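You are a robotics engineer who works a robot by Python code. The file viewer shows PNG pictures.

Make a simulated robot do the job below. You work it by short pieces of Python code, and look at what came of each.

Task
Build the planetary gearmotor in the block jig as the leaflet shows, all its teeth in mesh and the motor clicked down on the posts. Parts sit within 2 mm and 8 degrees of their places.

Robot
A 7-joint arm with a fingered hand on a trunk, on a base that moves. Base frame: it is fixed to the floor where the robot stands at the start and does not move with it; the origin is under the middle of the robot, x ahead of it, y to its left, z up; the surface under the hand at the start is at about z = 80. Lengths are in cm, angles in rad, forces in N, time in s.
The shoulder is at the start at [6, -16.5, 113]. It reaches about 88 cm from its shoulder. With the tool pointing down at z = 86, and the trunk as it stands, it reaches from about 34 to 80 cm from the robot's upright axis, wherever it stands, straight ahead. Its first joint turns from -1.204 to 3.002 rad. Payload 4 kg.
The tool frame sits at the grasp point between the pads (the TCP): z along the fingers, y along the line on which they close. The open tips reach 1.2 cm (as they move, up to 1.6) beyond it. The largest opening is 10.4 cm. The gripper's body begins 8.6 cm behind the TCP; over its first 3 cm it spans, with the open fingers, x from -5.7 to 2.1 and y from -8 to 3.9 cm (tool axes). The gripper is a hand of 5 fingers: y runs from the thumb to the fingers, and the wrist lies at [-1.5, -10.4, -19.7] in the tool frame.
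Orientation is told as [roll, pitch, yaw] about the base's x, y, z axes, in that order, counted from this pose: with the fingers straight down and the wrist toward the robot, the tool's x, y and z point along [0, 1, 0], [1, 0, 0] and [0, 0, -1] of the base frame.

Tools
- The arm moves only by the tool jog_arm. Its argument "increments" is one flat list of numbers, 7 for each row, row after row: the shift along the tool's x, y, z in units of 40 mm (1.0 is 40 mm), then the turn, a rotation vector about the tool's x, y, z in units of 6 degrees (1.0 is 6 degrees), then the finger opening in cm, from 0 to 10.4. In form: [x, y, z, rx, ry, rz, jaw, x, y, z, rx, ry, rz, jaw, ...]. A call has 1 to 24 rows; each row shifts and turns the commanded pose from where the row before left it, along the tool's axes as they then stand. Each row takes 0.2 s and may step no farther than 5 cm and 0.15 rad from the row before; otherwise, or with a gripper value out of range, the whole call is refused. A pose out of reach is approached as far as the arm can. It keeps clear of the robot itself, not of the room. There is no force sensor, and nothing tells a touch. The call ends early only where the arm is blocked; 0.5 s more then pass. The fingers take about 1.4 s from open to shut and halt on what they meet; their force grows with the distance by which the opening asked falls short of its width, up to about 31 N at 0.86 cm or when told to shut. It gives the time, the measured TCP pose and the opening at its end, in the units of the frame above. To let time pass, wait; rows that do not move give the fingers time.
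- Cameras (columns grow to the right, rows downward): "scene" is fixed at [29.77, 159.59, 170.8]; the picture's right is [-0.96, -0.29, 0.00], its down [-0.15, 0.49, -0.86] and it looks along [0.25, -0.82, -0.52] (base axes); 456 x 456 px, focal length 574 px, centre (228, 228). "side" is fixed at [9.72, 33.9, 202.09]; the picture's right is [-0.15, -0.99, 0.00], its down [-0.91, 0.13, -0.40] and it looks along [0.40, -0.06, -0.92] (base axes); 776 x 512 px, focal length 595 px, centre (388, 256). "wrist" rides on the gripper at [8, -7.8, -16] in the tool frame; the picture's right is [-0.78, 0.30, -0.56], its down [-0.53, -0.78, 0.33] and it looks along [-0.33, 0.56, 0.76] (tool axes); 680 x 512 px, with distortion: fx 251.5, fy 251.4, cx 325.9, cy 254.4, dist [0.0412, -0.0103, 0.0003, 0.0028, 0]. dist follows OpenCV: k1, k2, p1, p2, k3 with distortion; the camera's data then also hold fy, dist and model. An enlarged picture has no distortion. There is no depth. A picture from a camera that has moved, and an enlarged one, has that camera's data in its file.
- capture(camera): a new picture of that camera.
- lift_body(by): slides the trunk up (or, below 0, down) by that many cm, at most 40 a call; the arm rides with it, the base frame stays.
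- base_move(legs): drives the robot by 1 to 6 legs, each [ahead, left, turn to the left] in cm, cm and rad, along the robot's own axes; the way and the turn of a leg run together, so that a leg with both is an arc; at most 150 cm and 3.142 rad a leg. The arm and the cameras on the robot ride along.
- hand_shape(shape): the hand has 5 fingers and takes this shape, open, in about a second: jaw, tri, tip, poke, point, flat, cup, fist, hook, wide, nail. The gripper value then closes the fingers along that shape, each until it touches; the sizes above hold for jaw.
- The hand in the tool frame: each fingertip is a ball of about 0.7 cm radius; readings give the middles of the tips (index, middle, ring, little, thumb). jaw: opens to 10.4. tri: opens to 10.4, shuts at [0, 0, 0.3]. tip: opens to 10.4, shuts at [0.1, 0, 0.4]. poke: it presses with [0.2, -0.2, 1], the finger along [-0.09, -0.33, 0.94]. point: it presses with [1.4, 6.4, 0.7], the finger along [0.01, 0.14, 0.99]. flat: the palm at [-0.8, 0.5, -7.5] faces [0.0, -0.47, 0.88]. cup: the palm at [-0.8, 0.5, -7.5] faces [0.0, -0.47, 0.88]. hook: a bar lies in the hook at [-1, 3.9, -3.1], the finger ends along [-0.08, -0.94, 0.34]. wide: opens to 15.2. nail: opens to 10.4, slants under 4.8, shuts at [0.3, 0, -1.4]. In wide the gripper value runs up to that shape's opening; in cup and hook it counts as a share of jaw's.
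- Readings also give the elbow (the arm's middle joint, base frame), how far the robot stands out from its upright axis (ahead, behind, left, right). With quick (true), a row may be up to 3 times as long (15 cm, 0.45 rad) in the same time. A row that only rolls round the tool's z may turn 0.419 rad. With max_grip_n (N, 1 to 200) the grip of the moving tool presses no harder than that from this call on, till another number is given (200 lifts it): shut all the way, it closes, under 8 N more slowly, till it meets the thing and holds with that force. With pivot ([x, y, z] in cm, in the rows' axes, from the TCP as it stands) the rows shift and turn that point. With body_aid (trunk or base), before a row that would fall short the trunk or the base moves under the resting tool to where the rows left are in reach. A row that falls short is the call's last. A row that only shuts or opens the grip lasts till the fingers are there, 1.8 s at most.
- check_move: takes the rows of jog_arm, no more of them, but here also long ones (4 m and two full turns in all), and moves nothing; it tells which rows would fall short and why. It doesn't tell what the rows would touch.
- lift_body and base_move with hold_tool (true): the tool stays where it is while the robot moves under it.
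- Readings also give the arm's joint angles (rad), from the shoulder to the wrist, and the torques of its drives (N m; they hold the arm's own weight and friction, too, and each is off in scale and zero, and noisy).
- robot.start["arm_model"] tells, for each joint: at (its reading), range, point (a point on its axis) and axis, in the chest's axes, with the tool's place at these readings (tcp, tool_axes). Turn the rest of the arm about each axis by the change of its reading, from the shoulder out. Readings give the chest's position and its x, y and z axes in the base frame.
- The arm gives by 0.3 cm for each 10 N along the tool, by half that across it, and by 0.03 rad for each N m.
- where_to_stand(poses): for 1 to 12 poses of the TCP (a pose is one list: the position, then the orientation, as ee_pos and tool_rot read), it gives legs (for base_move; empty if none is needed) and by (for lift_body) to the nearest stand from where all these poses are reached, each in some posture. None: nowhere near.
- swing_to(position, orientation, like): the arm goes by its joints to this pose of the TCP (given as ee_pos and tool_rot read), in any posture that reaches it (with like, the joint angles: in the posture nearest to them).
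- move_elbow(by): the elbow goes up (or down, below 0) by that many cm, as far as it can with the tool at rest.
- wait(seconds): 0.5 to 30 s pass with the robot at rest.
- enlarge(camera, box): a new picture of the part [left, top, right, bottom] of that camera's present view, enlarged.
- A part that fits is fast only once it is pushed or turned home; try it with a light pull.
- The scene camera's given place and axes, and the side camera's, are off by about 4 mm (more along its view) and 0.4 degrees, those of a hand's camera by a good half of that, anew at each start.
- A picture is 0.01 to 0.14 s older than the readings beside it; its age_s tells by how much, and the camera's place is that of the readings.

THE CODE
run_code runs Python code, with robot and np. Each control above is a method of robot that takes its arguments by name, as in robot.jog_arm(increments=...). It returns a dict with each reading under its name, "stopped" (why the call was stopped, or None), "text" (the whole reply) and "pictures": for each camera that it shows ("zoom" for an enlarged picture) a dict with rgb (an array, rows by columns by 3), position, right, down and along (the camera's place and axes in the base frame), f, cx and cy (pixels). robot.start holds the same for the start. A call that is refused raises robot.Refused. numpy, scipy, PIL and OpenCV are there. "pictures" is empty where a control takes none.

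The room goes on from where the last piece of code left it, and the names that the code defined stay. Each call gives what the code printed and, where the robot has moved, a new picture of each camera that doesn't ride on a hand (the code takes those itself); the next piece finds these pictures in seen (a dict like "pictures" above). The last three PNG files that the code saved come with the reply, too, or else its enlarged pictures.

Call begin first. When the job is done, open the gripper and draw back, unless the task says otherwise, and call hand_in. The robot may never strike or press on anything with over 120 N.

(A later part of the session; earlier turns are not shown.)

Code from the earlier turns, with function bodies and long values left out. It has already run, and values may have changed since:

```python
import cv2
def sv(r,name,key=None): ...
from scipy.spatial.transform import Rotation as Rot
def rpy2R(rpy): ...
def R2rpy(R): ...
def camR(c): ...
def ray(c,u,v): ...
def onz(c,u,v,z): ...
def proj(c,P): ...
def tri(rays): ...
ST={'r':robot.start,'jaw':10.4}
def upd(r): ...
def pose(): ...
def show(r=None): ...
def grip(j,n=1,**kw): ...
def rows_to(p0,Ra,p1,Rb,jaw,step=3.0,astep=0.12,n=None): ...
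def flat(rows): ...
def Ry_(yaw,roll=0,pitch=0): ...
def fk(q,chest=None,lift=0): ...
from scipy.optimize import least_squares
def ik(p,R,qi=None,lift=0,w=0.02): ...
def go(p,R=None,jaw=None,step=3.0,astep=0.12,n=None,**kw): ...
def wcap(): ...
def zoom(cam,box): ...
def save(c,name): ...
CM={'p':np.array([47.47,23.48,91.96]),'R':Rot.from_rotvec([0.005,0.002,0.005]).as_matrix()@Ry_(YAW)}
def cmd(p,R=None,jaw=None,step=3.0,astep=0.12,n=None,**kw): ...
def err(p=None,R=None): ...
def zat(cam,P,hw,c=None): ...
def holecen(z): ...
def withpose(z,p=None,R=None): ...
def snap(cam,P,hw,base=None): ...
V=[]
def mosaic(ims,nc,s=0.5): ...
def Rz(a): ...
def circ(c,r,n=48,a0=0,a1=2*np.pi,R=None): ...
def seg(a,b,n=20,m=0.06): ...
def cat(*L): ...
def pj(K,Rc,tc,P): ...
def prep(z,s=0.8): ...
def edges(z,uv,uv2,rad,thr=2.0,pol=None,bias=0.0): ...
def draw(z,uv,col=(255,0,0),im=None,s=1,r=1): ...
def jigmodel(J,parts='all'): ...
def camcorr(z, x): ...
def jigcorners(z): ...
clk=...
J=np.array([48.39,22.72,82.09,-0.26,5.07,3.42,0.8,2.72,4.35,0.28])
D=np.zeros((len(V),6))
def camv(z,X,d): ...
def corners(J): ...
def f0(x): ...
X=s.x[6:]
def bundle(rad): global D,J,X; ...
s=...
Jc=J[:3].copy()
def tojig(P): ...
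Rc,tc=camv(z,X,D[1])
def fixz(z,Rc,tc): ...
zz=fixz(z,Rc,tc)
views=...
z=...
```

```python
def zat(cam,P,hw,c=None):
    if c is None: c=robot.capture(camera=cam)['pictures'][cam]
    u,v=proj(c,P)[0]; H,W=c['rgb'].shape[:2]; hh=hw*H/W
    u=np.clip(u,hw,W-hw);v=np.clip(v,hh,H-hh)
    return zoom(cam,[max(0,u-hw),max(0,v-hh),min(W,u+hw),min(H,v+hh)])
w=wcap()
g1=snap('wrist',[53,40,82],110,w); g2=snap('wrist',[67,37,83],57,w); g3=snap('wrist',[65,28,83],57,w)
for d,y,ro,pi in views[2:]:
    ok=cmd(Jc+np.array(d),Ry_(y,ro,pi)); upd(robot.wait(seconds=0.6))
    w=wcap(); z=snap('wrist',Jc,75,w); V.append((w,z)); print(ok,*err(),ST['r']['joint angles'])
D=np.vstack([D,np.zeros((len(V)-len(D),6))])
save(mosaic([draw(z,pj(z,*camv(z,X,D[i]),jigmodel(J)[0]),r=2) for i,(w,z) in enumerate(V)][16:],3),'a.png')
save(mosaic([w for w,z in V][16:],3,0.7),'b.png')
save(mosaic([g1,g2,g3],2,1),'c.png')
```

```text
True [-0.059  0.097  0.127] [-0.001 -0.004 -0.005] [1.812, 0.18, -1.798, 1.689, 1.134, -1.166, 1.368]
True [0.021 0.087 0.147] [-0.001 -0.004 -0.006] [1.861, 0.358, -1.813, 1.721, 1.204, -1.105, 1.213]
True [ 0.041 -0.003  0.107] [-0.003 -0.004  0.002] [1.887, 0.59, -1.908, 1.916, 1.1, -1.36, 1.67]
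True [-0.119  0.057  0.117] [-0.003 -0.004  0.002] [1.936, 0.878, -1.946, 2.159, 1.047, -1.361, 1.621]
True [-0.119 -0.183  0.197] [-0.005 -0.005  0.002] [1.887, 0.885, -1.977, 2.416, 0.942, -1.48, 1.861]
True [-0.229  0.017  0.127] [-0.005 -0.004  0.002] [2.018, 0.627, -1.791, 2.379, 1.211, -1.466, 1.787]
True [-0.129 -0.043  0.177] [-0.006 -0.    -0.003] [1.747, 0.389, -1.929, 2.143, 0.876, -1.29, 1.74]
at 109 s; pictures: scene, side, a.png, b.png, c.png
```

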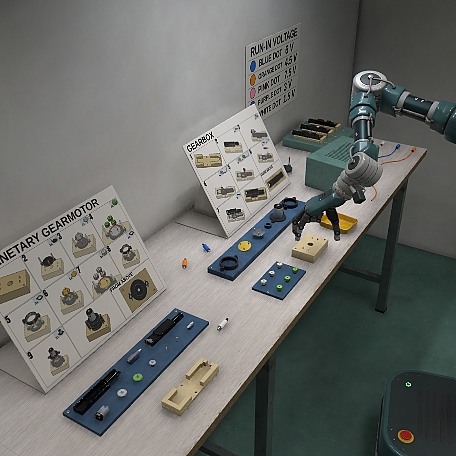

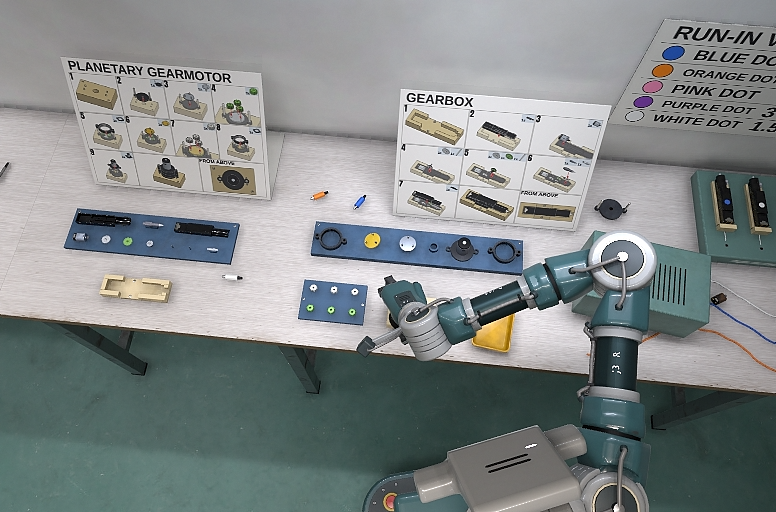

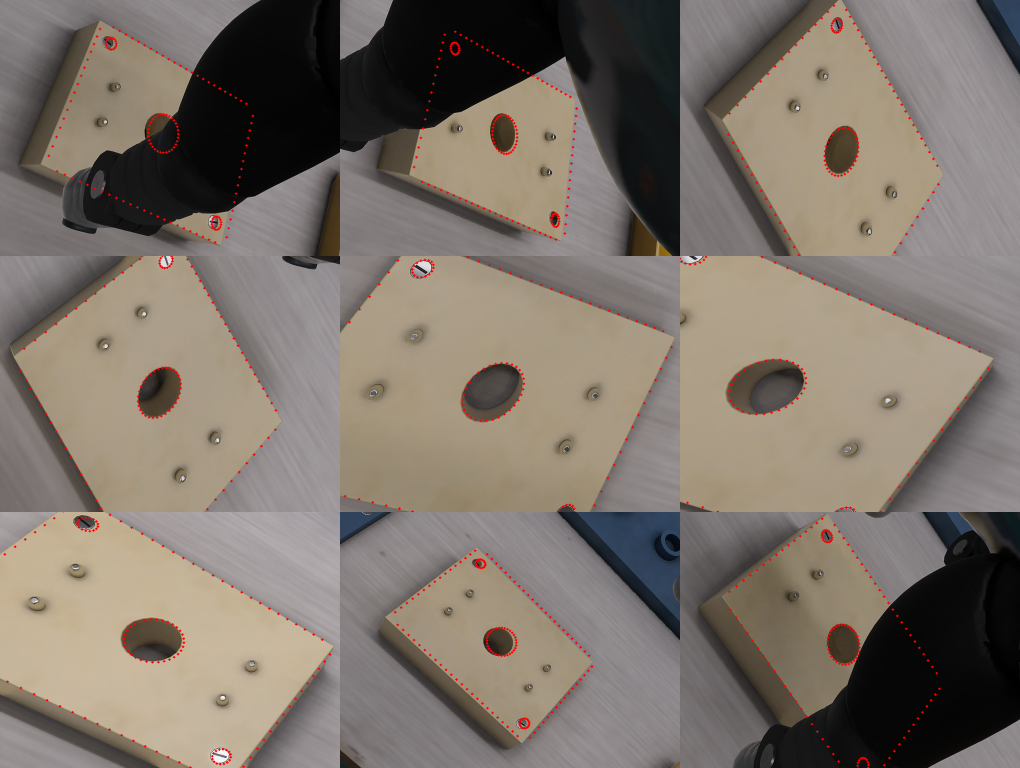

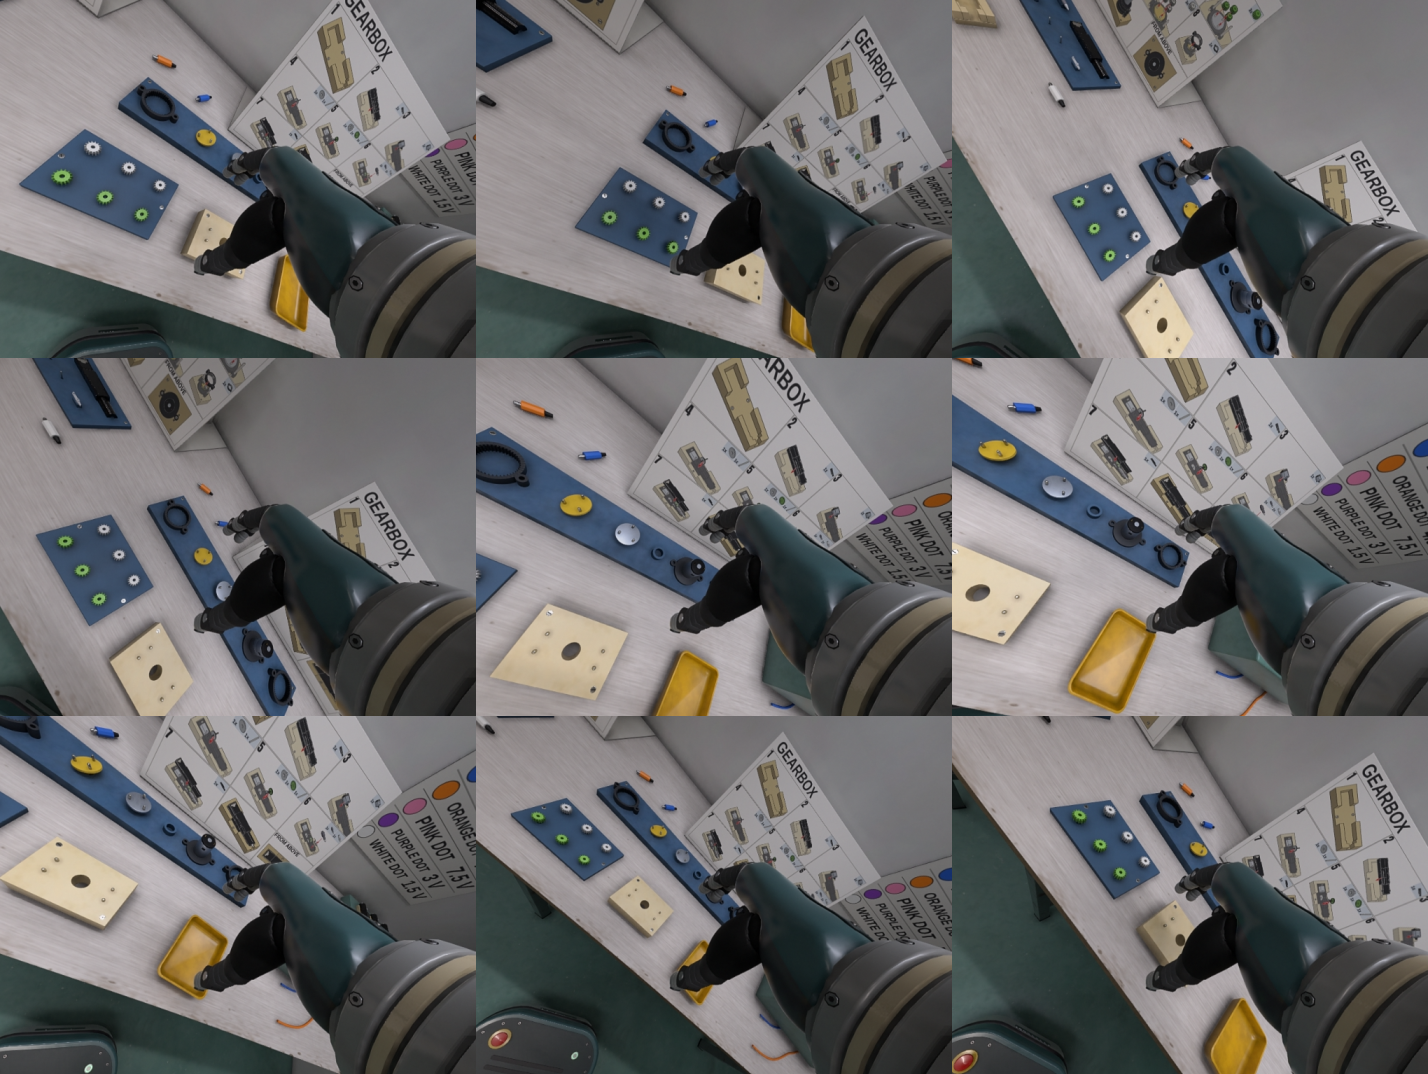

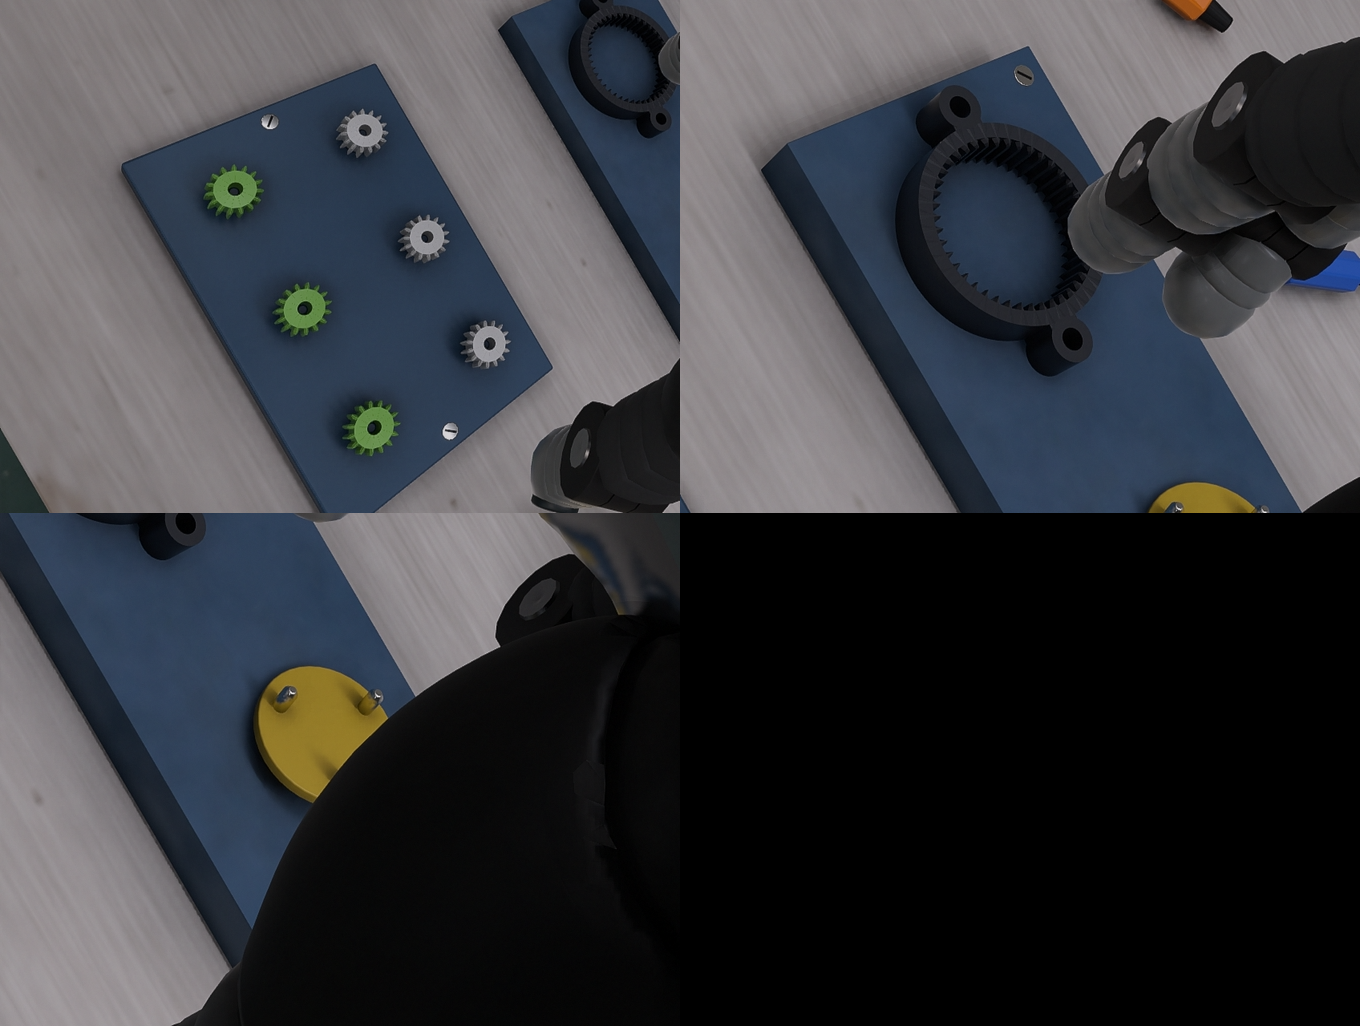

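```python
def isjig(z,uv):
    im=z['rgb'];H,W=im.shape[:2];u=np.clip(uv[:,0].astype(int),0,W-1);v=np.clip(uv[:,1].astype(int),0,H-1)
    c=im[v,u].astype(float); return ((c[:,0]-c[:,2])/(c.sum(1)+1)>0.055)&(c.sum(1)>120)&((c[:,0]-c[:,2])/(c.sum(1)+1)<0.3), c.sum(1)
def jigedges(z,Rc,tc,P,T,rad):
    E,n,ok=edges(z,pj(z,Rc,tc,P),pj(z,Rc,tc,P+0.01*T),rad,thr=2.0)
    a,la=isjig(z,E+3*n);b,lb=isjig(z,E-3*n)
    return E,n,ok&(a|b)&(np.minimum(la,lb)>70)
def rob(e,sc): return np.sign(e)*sc*np.sqrt(np.log1p((e/sc)**2))
def bundle(rad):
    global J,X,D
    obs=[jigedges(z,*camv(z,X,D[i]),*jigmodel(J),rad) for i,(w,z) in enumerate(V)]
    def f(x):
        P,T=jigmodel(x[:10]);r=[]
        for i,(w,z) in enumerate(V):
            E,n,ok=obs[i];e=((pj(z,*camv(z,x[10:16],x[16+6*i:22+6*i]),P)-E)*n).sum(1)[ok]/0.6
            r.append(rob(e,rad/4))
        d=x[16:].reshape(-1,6)
        return np.r_[np.concatenate(r),x[10:13]/0.006,x[13:16]/0.3,(d[:,:3]/0.0012).ravel(),(d[:,3:]/0.05).ravel()]
    s=least_squares(f,np.r_[J,X,D.ravel()],max_nfev=15,x_scale='jac');J=s.x[:10];X=s.x[10:16];D=s.x[16:].reshape(-1,6)
    print(rad,J,X,D.std(0),np.std(s.fun)); return s
for rad in [14,10,6,4,3]: s=bundle(rad)
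print(np.sqrt(np.diag(np.linalg.inv(s.jac.T@s.jac)))[:16])
# camera in tool
ts=[];Rs=[];ts2=[];Rs2=[]
for i,(w,z) in enumerate(V):
    Rc,tc=camv(z,X,D[i]); ts.append(z['rR'].T@(tc-z['rp']));Rs.append(Rc@z['rR']); ts2.append(z['cR'].T@(tc-z['cp']));Rs2.append(Rc@z['cR'])
print(np.mean(ts,0),np.std(ts,0),np.mean(ts2,0),np.std(ts2,0))
Rm=Rot.from_matrix(np.array(Rs)).mean();print(Rm.as_matrix(),(Rot.from_matrix(np.array(Rs))*Rm.inv()).as_rotvec().std(0))
CAM={'t':np.mean(ts,0),'R':Rm.as_matrix()}
for i,(w,z) in enumerate(V):
    Rc,tc=camv(z,X,D[i]); Rt=Rc.T@CAM['R']; pt=tc-Rt@CAM['t']
    print(i,pt-z['cp'],Rot.from_matrix(Rt@z['cR'].T).as_rotvec(),pt-z['rp'],Rot.from_matrix(Rt@z['rR'].T).as_rotvec())
```

```text
14 [48.466 22.55  82.862 -0.256  4.978  3.384  0.854  2.6    4.201  0.277] [-0.    -0.006  0.001  0.234 -0.115  0.105] [0.001 0.001 0.001 0.049 0.044 0.049] 1.0143798010831298
10 [48.473 22.554 82.795 -0.256  4.98   3.384  0.856  2.599  4.206  0.28 ] [ 0.001 -0.006  0.001  0.204 -0.128  0.154] [0.001 0.001 0.001 0.047 0.044 0.05 ] 0.7471851576380972
6 [48.475 22.55  82.782 -0.256  4.978  3.382  0.855  2.611  4.204  0.279] [ 0.001 -0.005  0.002  0.208 -0.14   0.182] [0.001 0.001 0.001 0.047 0.042 0.054] 0.6569762084075552
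4 [48.477 22.548 82.773 -0.256  4.978  3.382  0.855  2.616  4.206  0.28 ] [ 0.001 -0.005  0.002  0.21  -0.131  0.193] [0.001 0.001 0.001 0.045 0.04  0.055] 0.5583656094421605
3 [48.479 22.547 82.769 -0.256  4.977  3.381  0.855  2.618  4.205  0.28 ] [ 0.001 -0.005  0.001  0.209 -0.13   0.199] [0.001 0.001 0.001 0.044 0.04  0.056] 0.4766732773213363
[0.024 0.024 0.121 0.001 0.007 0.005 0.001 0.004 0.006 0.001 0.001 0.001 0.001 0.071 0.051 0.093]
[  7.712  -7.566 -16.15 ] [0.072 0.098 0.076] [  7.794  -7.674 -16.257] [0.125 0.1   0.079]
[[-0.774  0.295 -0.56 ]
 [-0.536 -0.777  0.331]
 [-0.338  0.557  0.759]] [0.002 0.001 0.001]
0 [-0.07   0.075  0.102] [-0.004 -0.002 -0.006] [0.04  0.045 0.142] [0.002 0.001 0.001]
1 [-0.155  0.16   0.187] [-0.004 -0.003 -0.005] [ 0.035  0.01  -0.043] [ 0.001 -0.002  0.002]
2 [-0.058 -0.012  0.052] [-0.004 -0.002 -0.006] [-0.028 -0.052  0.032] [ 0.001 -0.001  0.001]
3 [-0.164 -0.005  0.067] [ 0.    -0.001  0.002] [ 0.046  0.035 -0.033] [-0.002 -0.001 -0.   ]
4 [-0.405 -0.013 -0.023] [0.001 0.001 0.002] [ 0.085 -0.053  0.057] [ 0.001 -0.     0.002]
5 [-0.128 -0.013  0.141] [-0.007 -0.004 -0.005] [ 0.092 -0.063 -0.029] [ 0.001 -0.002  0.   ]
6 [-0.112 -0.105  0.093] [-0.001  0.003 -0.001] [-0.022 -0.035 -0.007] [-0.002  0.001 -0.001]
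7 [-0.171 -0.111  0.244] [-0.001  0.001 -0.001] [-0.141 -0.021  0.024] [ 0.001  0.001 -0.   ]
8 [-0.177 -0.027 -0.045] [-0.001  0.004 -0.004] [-0.107 -0.037 -0.235] [ 0.    -0.001  0.001]
9 [-0.391 -0.145  0.256] [-0.001  0.003 -0.005] [-0.131 -0.085 -0.044] [ 0.    -0.003  0.   ]
10 [-0.149 -0.004  0.234] [-0.002  0.    -0.003] [-0.199 -0.054  0.014] [-0.002  0.004  0.   ]
11 [-0.201  0.014  0.077] [-0.005 -0.002 -0.005] [-0.001 -0.006 -0.043] [ 0.     0.    -0.001]
12 [-0.166  0.014  0.257] [-0.004 -0.002  0.   ] [-0.106 -0.106  0.137] [ 0.    -0.     0.001]
13 [-0.063 -0.072  0.211] [-0.005  0.004 -0.002] [ 0.067 -0.002  0.011] [-0.     0.    -0.001]
14 [-0.179 -0.031  0.17 ] [ 0.     0.001 -0.003] [-0.039 -0.051  0.02 ] [-0.001 -0.001 -0.001]
15 [-0.081 -0.035  0.194] [-0.005 -0.001 -0.003] [ 0.129 -0.075  0.034] [ 0.001 -0.001  0.001]
16 [0.086 0.054 0.105] [-0.006 -0.002 -0.004] [ 0.105 -0.152 -0.082] [ 0.001 -0.004  0.   ]
17 [ 0.12  -0.072  0.103] [-0.006  0.    -0.004] [ 0.239 -0.079  0.086] [ 0.001 -0.001  0.   ]
18 [-0.134 -0.007  0.182] [-0.    -0.004 -0.005] [-0.075 -0.104  0.055] [ 0.  0. -0.]
19 [-0.101  0.01   0.187] [-0.002 -0.005 -0.005] [-0.122 -0.077  0.04 ] [-0.001 -0.001  0.001]
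20 [-0.067 -0.006  0.08 ] [-0.006 -0.003 -0.   ] [-0.107 -0.003 -0.027] [-0.003  0.001 -0.002]
21 [-0.139  0.019  0.143] [-0.004 -0.002  0.001] [-0.02  -0.038  0.026] [-0.001  0.002 -0.001]
22 [-0.037 -0.205  0.177] [-0.005 -0.003  0.001] [ 0.083 -0.022 -0.02 ] [-0.     0.002 -0.001]
23 [-0.141  0.013  0.098] [-0.006 -0.002  0.001] [ 0.089 -0.004 -0.029] [-0.001  0.002 -0.001]
24 [-0.178  0.055  0.175] [-0.006  0.002 -0.004] [-0.049  0.098 -0.002] [-0.     0.002 -0.001]
at 109 s; pictures: none, as the robot has not moved
```

```python
CM['p']=CM['p']+[-0.12,-0.02,0.14]; CM['R']=Rot.from_rotvec([-0.003,0,-0.003]).as_matrix()@CM['R']
Jc=J[:3].copy();YAW=J[3]
def cal(z): 
    z=fixz(z,*camcorr(z,X)); return z
def wsnap(P,hw,base=None): return cal(snap('wrist',P,hw,base))
cmd([50,20,100],Ry_(YAW));cmd([54,-5,102]);cmd([58,-26,101],jaw=7);upd(robot.wait(seconds=0.6));show();print(err())
w=cal(wcap());save(w,'a.png');B0=np.array([67.3,-27,81]);zb=wsnap(B0,57);save(zb,'b.png')
WB=[(w,zb)]
```

```text
t 115.6 pos [58.19, -25.68, 100.88] rot [0.0, -0.004, -0.256] w 7.23 
 tips [[0.94, 4.21, 0.42], [-0.84, 4.32, 0.36], [-2.49, -0.66, -5.5], [-3.62, -0.85, -6.19], [0.01, -4.37, 0.32]] 
 q [2.011, 1.34, -1.876, 1.546, 1.363, -1.115, 0.504] tq [10.66, -6.04, 7.64, -2.02, -0.31, 0.71, 0.0] elb [16.2, -28.11, 116.9]
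(array([ 0.19,  0.32, -0.12]), array([-0.001, -0.004,  0.   ]))
at 116 s; pictures: scene, side, a.png, b.png
```

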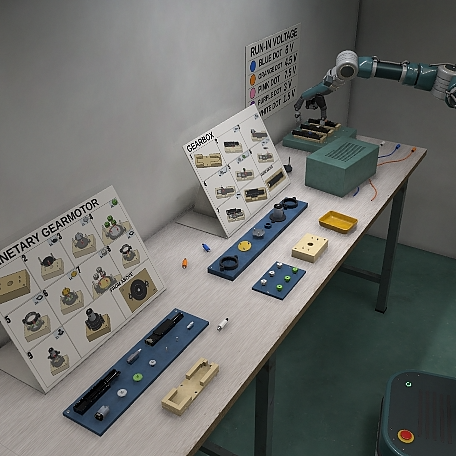

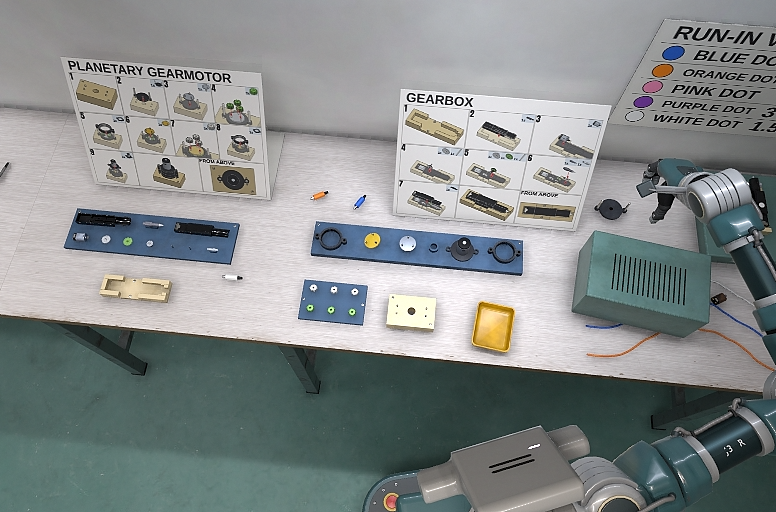

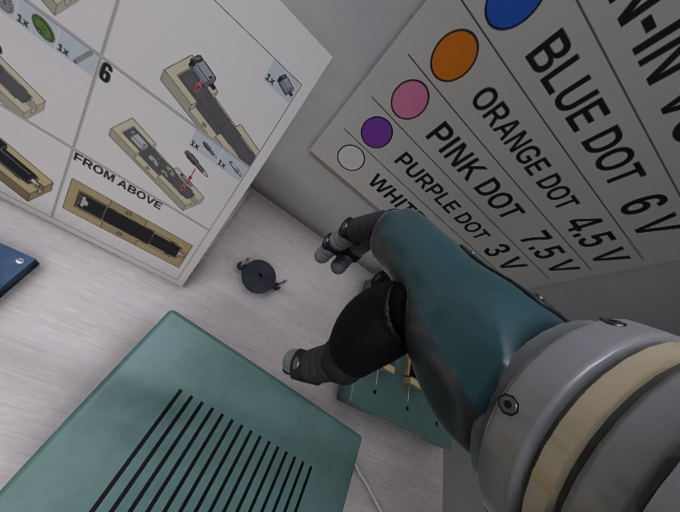

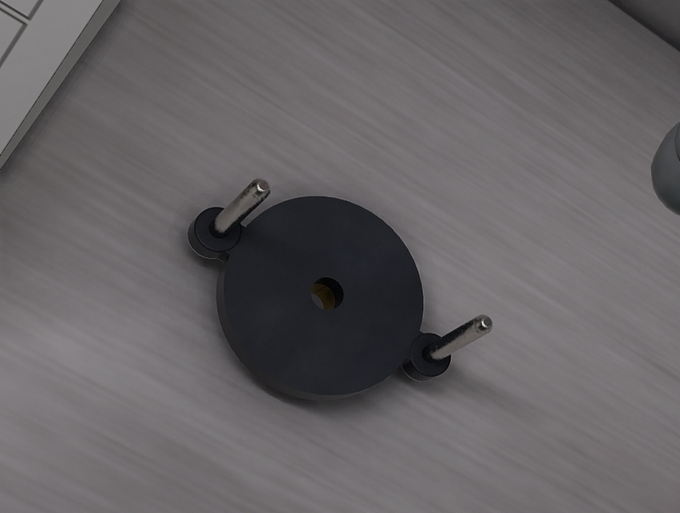

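```python
for p,y in [([64,-31,98],YAW),([65,-27,95],-0.1),([63,-22,99],-0.5)]:
    cmd(p,Ry_(y));upd(robot.wait(seconds=0.6));print(err(),ST['r']['joint angles'])
    w=cal(wcap());zb=wsnap(B0,57);WB.append((w,zb))
save(mosaic([z for w,z in WB],2,1),'a.png');save(mosaic([w for w,z in WB],2,1),'b.png')
zs=zoom('scene',[255,125,335,205]);save(zs,'c.png')
```

```text
(array([ 0.14,  0.07, -0.07]), array([-0.001, -0.004,  0.   ])) [1.868, 1.176, -1.861, 1.161, 1.51, -0.969, 0.278]
(array([0.11, 0.01, 0.  ]), array([0.003, 0.002, 0.001])) [1.848, 1.15, -1.92, 1.199, 1.609, -0.883, 0.164]
(array([ 0.19, -0.03,  0.11]), array([-0.001, -0.002, -0.002])) [1.986, 1.141, -1.955, 1.485, 1.232, -1.152, 0.923]
at 121 s; pictures: scene, side, a.png, b.png, c.png
```

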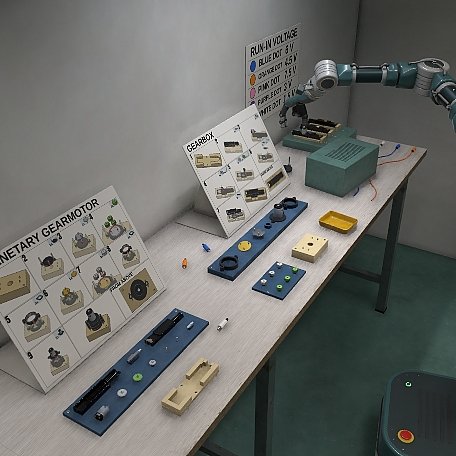

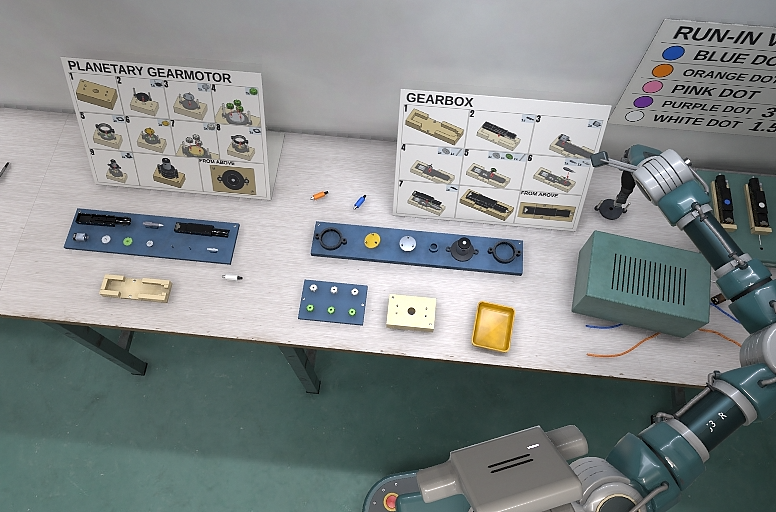

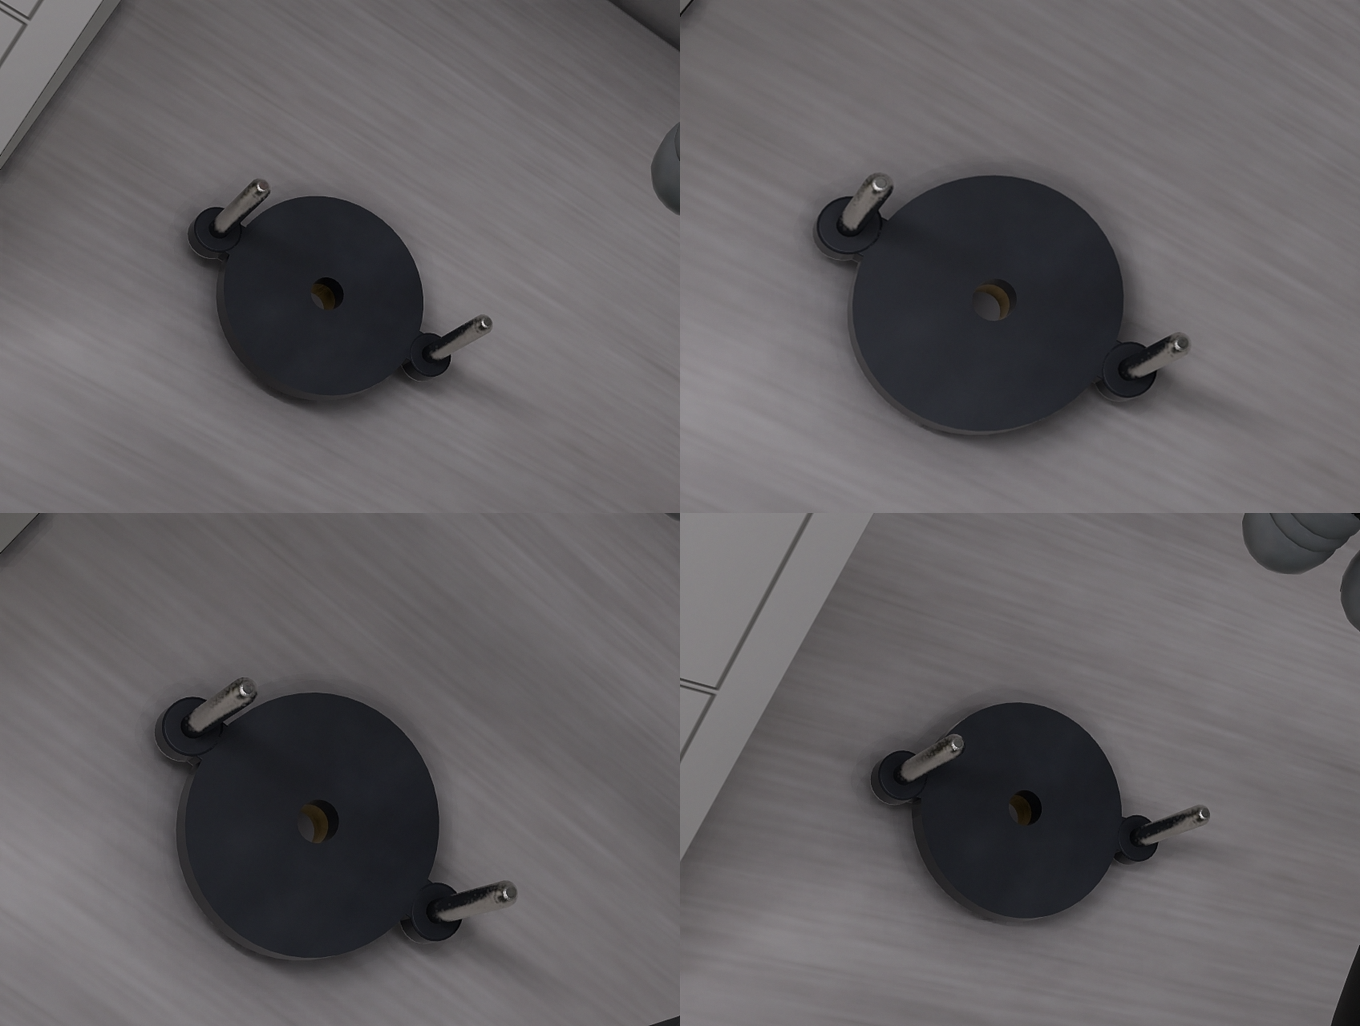

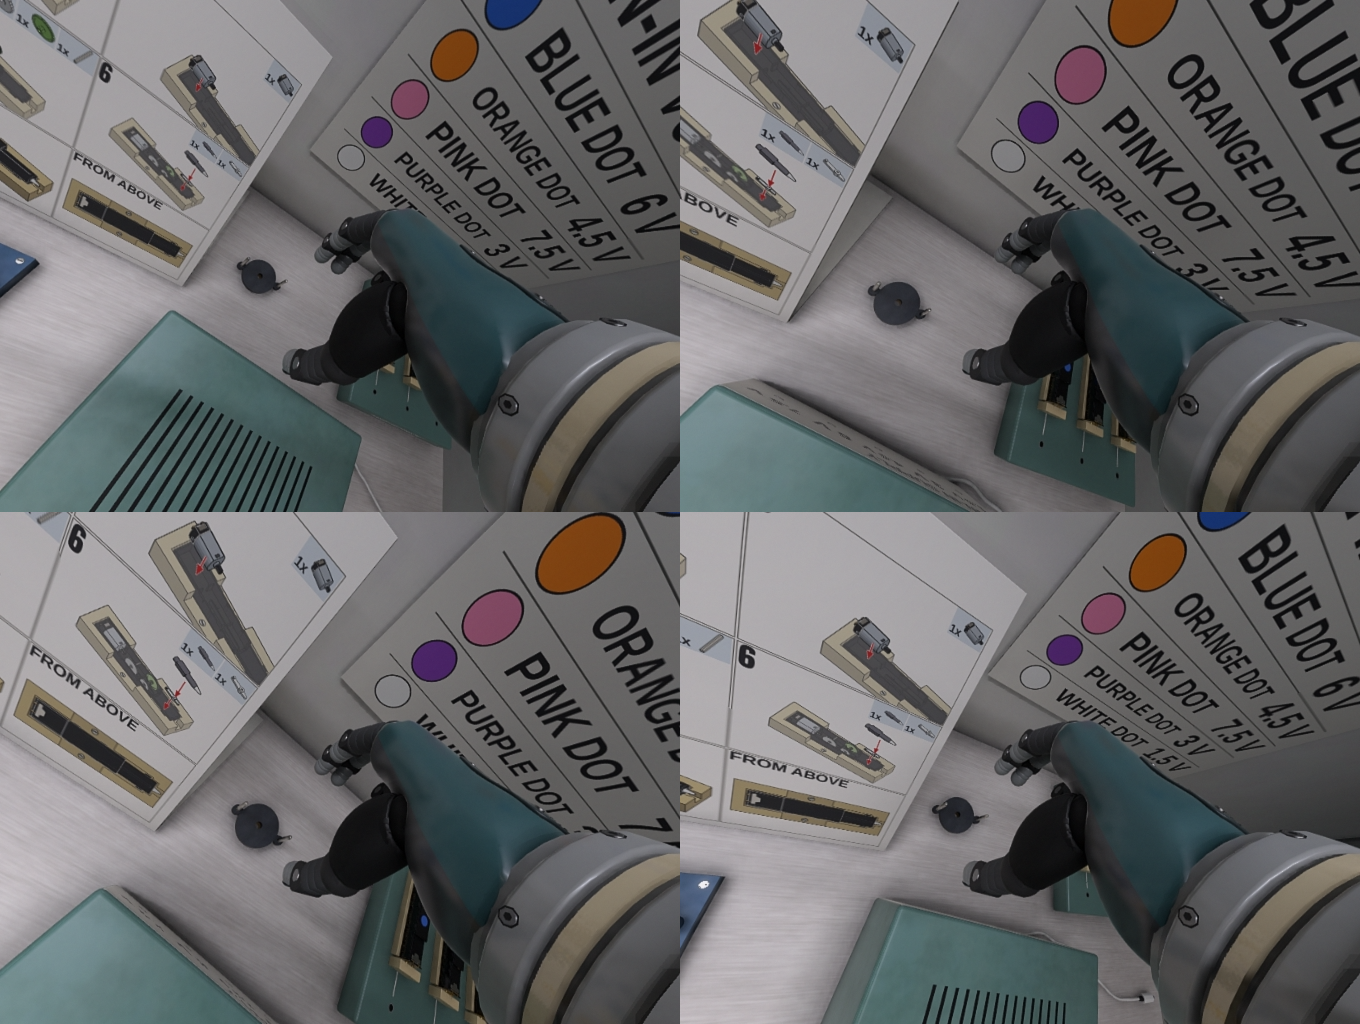

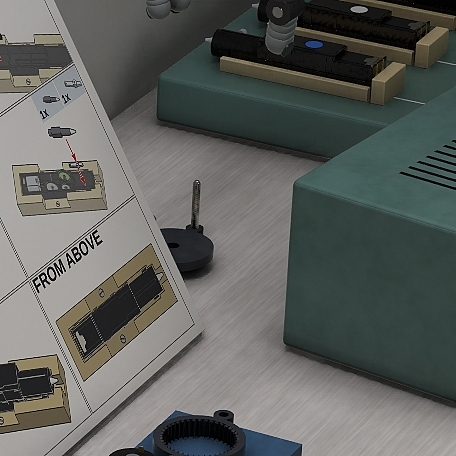

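```python
def trim(views,pts,W=680,H=513,nc=2):
    return tri([ray(views[i],p[0]-W*(i%nc),p[1]-H*(i//nc)) for i,p in enumerate(pts) if p])
Z=[z for w,z in WB];Wd=[w for w,z in WB]
print('postL',trim(Z,[(262,186),(881,182),(247,687),(957,743)]))
print('postR',trim(Z,[(485,322),(1182,342),(507,891),(1203,814)]))
print('hole',trim(Z,[(327,293),(995,299),(318,821),(1025,808)]))
print('earL',trim(Z,[(218,229),(849,225),(191,726),(903,774)]))
print('earR',trim(Z,[(430,354),(1129,369),(436,910),(1137,837)]))
print('box',trim(Wd,[(173,311),(720,385),(101,889),(878,899)],H=512))
print('box2',trim(Wd,[(361,437),None,None,(1097,954)],H=512))
print('leafB',trim(Wd,[(183,286),(788,321),(156,829),(886,850)],H=512))
print('leafT',trim(Wd,[(331,56),None,(397,538),(1026,594)],H=512))
print('sign',trim(Wd,[(310,150),(957,148),(341,680),(989,680)],H=512))
print('tray',trim(Wd,[(338,397),(996,456),(338,1008),(1054,908)],H=512))
```

```text
postL (array([ 67.106, -24.153,  85.019]), [0.11575809091062417, 0.09275153342466792, 0.03488389450629088, 0.10078395213510023])
postR (array([ 65.511, -30.079,  85.017]), [0.11203863461488897, 0.10205532209814958, 0.060004810917785, 0.10551868321705515])
hole (array([ 66.282, -27.113,  81.831]), [0.09915836412842143, 0.09435369096646473, 0.040875823075467985, 0.09184237179379871])
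earL (array([ 67.073, -24.134,  81.814]), [0.09996862555492464, 0.07874286930674436, 0.05948144354707284, 0.11905880543671268])
earR (array([ 65.51 , -30.078,  81.797]), [0.11178527031236617, 0.0907077479202092, 0.04189949376639571, 0.10950756746957648])
box (array([ 57.573, -17.026,  87.778]), [0.6794077514465394, 0.3031568215575003, 0.38331371882217014, 0.6776983559668525])
box2 (array([ 48.126, -39.55 ,  91.015]), [0.16252168665628317, 0.1625216866562893])
leafB (array([ 62.407, -17.98 ,  81.269]), [0.1994146517337252, 0.13317478050298467, 0.09150689135404051, 0.1205719329275131])
leafT (array([ 76.78 , -21.591, 106.7  ]), [0.08616174297418594, 0.0772907339629317, 0.10002607840527937])
sign (array([ 79.95 , -26.149,  94.929]), [0.15826444462210165, 0.09266127479398549, 0.15169058572780808, 0.0857959913739024])
tray (array([ 51.225, -43.287,  81.125]), [0.05912735329996339, 0.1756196714537097, 0.12844746216531794, 0.1567836767846592])
at 121 s; pictures: none, as the robot has not moved
```

```python
VZ=[fixz(z,*camv(z,X,D[i])) for i,(w,z) in enumerate(V)]
def mv(i,u,v,nc=4,i0=0): return ray(VZ[i],(u-340*((i-i0)%nc))*2,(v-256*((i-i0)//nc))*2)
print('bottom corner',tri([mv(0,44,149),mv(4,32,428),mv(16,20,164,3,16),mv(17,378,169,3,16),mv(24,699,607,3,16),mv(11,1065,577)]))
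def crop(z,P,h=40,s=4):
    u,v=proj(z,P)[0];M=np.array([[s,0,(h-u+0.5)*s-0.5],[0,s,(h-v+0.5)*s-0.5]])
    return cv2.warpAffine(z['rgb'].astype(np.uint8),M,(2*h*s,2*h*s),flags=cv2.INTER_CUBIC),(u-h,v-h,s)
def fromjig(p): return J[:3]+Rz(J[3])@np.array(p,float)
ims=[]
for i in [1,8,17,18,22]:
    for a,b in [(1,1),(-1,1),(1,-1),(-1,-1)]:
        im,(u0,v0,s_)=crop(VZ[i],fromjig([0.75*a,3.05*b,0.2]),30,4)
        for hh,rr,col in [(0,0.2,(255,0,0)),(0.5,0.08,(0,255,0))]:
            im=draw(None,(proj(VZ[i],circ(fromjig([0.75*a,3.05*b,hh]),rr,16)[0])-[u0,v0])*s_,col,im)
        ims.append(im)
save(mosaic(ims,4,1),'a.png')
```

```text
bottom corner (array([46.495, 28.172, 80.235]), [0.047185607920703906, 0.06786096711518977, 0.0318245076087338, 0.03834867513273511, 0.030640807287905834, 0.1068211309591841])
at 121 s; pictures: a.png
```

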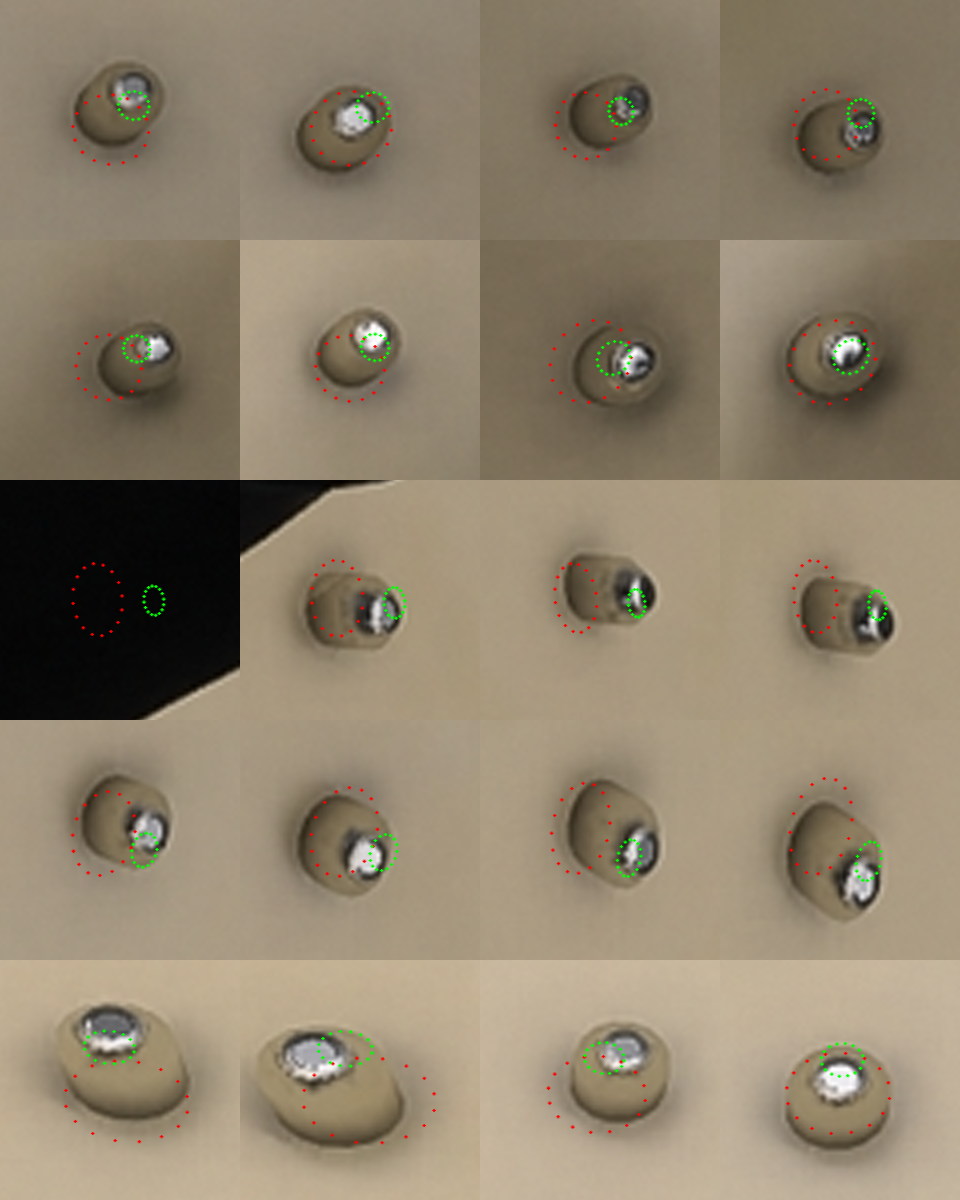

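```python
def fit(model,x0,views,rads=(10,6,4,3),prior=None,thr=2.0,pv=None,verbose=True,ef=None):
    # model(x,cam_position)->(P,T[,pol]); prior: sigma per parameter (0 = fixed); pv: per-view position sigma
    x0=np.array(x0,float);x=x0.copy();sig=np.full(len(x),10.) if prior is None else np.array(prior,float)
    fr=sig>0;nv=len(views);d=np.zeros((nv,3));Rs=[camR(z) for z in views]
    for rad in rads:
        obs=[];cps=[]
        for i,z in enumerate(views):
            tc=z['position']+d[i];m=model(x,tc);cps.append(tc)
            E,n,ok=edges(z,pj(z,Rs[i],tc,m[0]),pj(z,Rs[i],tc,m[0]+0.01*m[1]),rad,thr,m[2] if len(m)>2 else None,bias=0.3)
            if len(m)>3: ok=ok&m[3]
            if ef: ok=ok&ef(z,E,n)
            obs.append((E,n,ok))
        def f(y):
            xx=x0.copy();xx[fr]=y[:fr.sum()];dd=y[fr.sum():].reshape(-1,3) if pv else d;r=[]
            for i,z in enumerate(views):
                E,n,ok=obs[i];e=((pj(z,Rs[i],z['position']+dd[i],model(xx,cps[i])[0])-E)*n).sum(1)[ok]/0.6
                r.append(rob(e,max(rad/3,1)))
            return np.r_[np.concatenate(r),(xx-x0)[fr]/sig[fr],dd.ravel()/pv if pv else []]
        s=least_squares(f,np.r_[x[fr],d.ravel()] if pv else x[fr],max_nfev=20,x_scale='jac')
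        x[fr]=s.x[:fr.sum()]
        if pv: d=s.x[fr.sum():].reshape(-1,3)
    sd=np.zeros(len(x));sd[fr]=np.sqrt(np.diag(np.linalg.pinv(s.jac.T@s.jac)))[:fr.sum()]
    out=[]
    for i,z in enumerate(views):
        z=dict(z);z['position']=z['position']+d[i];out.append(z)
    if verbose: print('fit',x,'sd',sd,'rms %.2f'%np.std(s.fun),'n',[int(o[2].sum()) for o in obs])
    return x,out
def over(model,x,z,s=1,r=1,gain=1):
    m=model(x,z['position']);P=m[0]
    if len(m)>3: P=P[m[3]]
    z2=dict(z);z2['rgb']=np.clip(255*(z['rgb']/255.)**(1/gain),0,255)
    return draw(z2,proj(z,P),s=s,r=r)
def basemodel(x,cp):
    cx,cy,cz,yaw,Ro,rh,de,re,th,tx,ty=x; R=Rot.from_rotvec([tx,ty,0]).as_matrix()@Rz(yaw);c=np.array([cx,cy,cz])
    L=[circ(c,Ro,28,-1.25,1.25,R),circ(c,rh,16,R=R)]
    L+=[circ(c-R[:,2]*th,Ro,24,np.pi-1.25,np.pi+0.9,R)]
    L+=[circ(c+R[:,1]*de,re,10,0.3,1.5,R),circ(c+R[:,1]*de-R[:,2]*th,re,10,2.0,3.3,R),circ(c-R[:,1]*de,re,10,-1.9,-1.0,R)]
    return cat(*L)
xb,Z2=fit(basemodel,[66.33,-27.15,81.6,-0.263,2.38,0.38,3.09,0.55,0.55,0,0],Z,prior=[1,1,1,.1,.2,.1,0,.1,.2,0,0],pv=0.08,rads=(14,10,6,4,3))
print([z2['position']-z['position'] for z,z2 in zip(Z,Z2)])
save(mosaic([over(basemodel,xb,z,gain=1.6,r=1.5) for z in Z2],2,1),'a.png')
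grip(4.7);zs=zat('scene',CM['p']+[-2,0,5],38);save(cv2.resize(zs['rgb'],None,fx=2,fy=2,interpolation=cv2.INTER_CUBIC),'b.png');show()
```

```text
fit [ 66.282 -27.124  81.799  -0.263   2.573   0.42    3.09    0.554   0.599   0.      0.   ] sd [0.042 0.043 0.068 0.001 0.005 0.002 0.    0.005 0.013 0.    0.   ] rms 0.43 n [86, 77, 91, 79]
[array([ 0.119, -0.009, -0.033]), array([-0.092, -0.043,  0.081]), array([0.018, 0.   , 0.058]), array([-0.044,  0.052, -0.107])]
t 122.6 pos [63.19, -22.03, 99.11] rot [0.0, -0.002, -0.502] w 4.68 
 tips [[0.91, 2.96, 0.38], [-0.89, 3.08, 0.36], [-2.49, -0.66, -5.5], [-3.67, -0.78, -6.2], [-0.06, -3.11, 0.25]] 
 q [1.986, 1.141, -1.955, 1.485, 1.232, -1.152, 0.923] tq [13.43, -5.31, 7.53, -2.8, -0.52, 0.5, 0.02] elb [21.94, -25.81, 118.13]
at 123 s; pictures: scene, side, a.png, b.png
```

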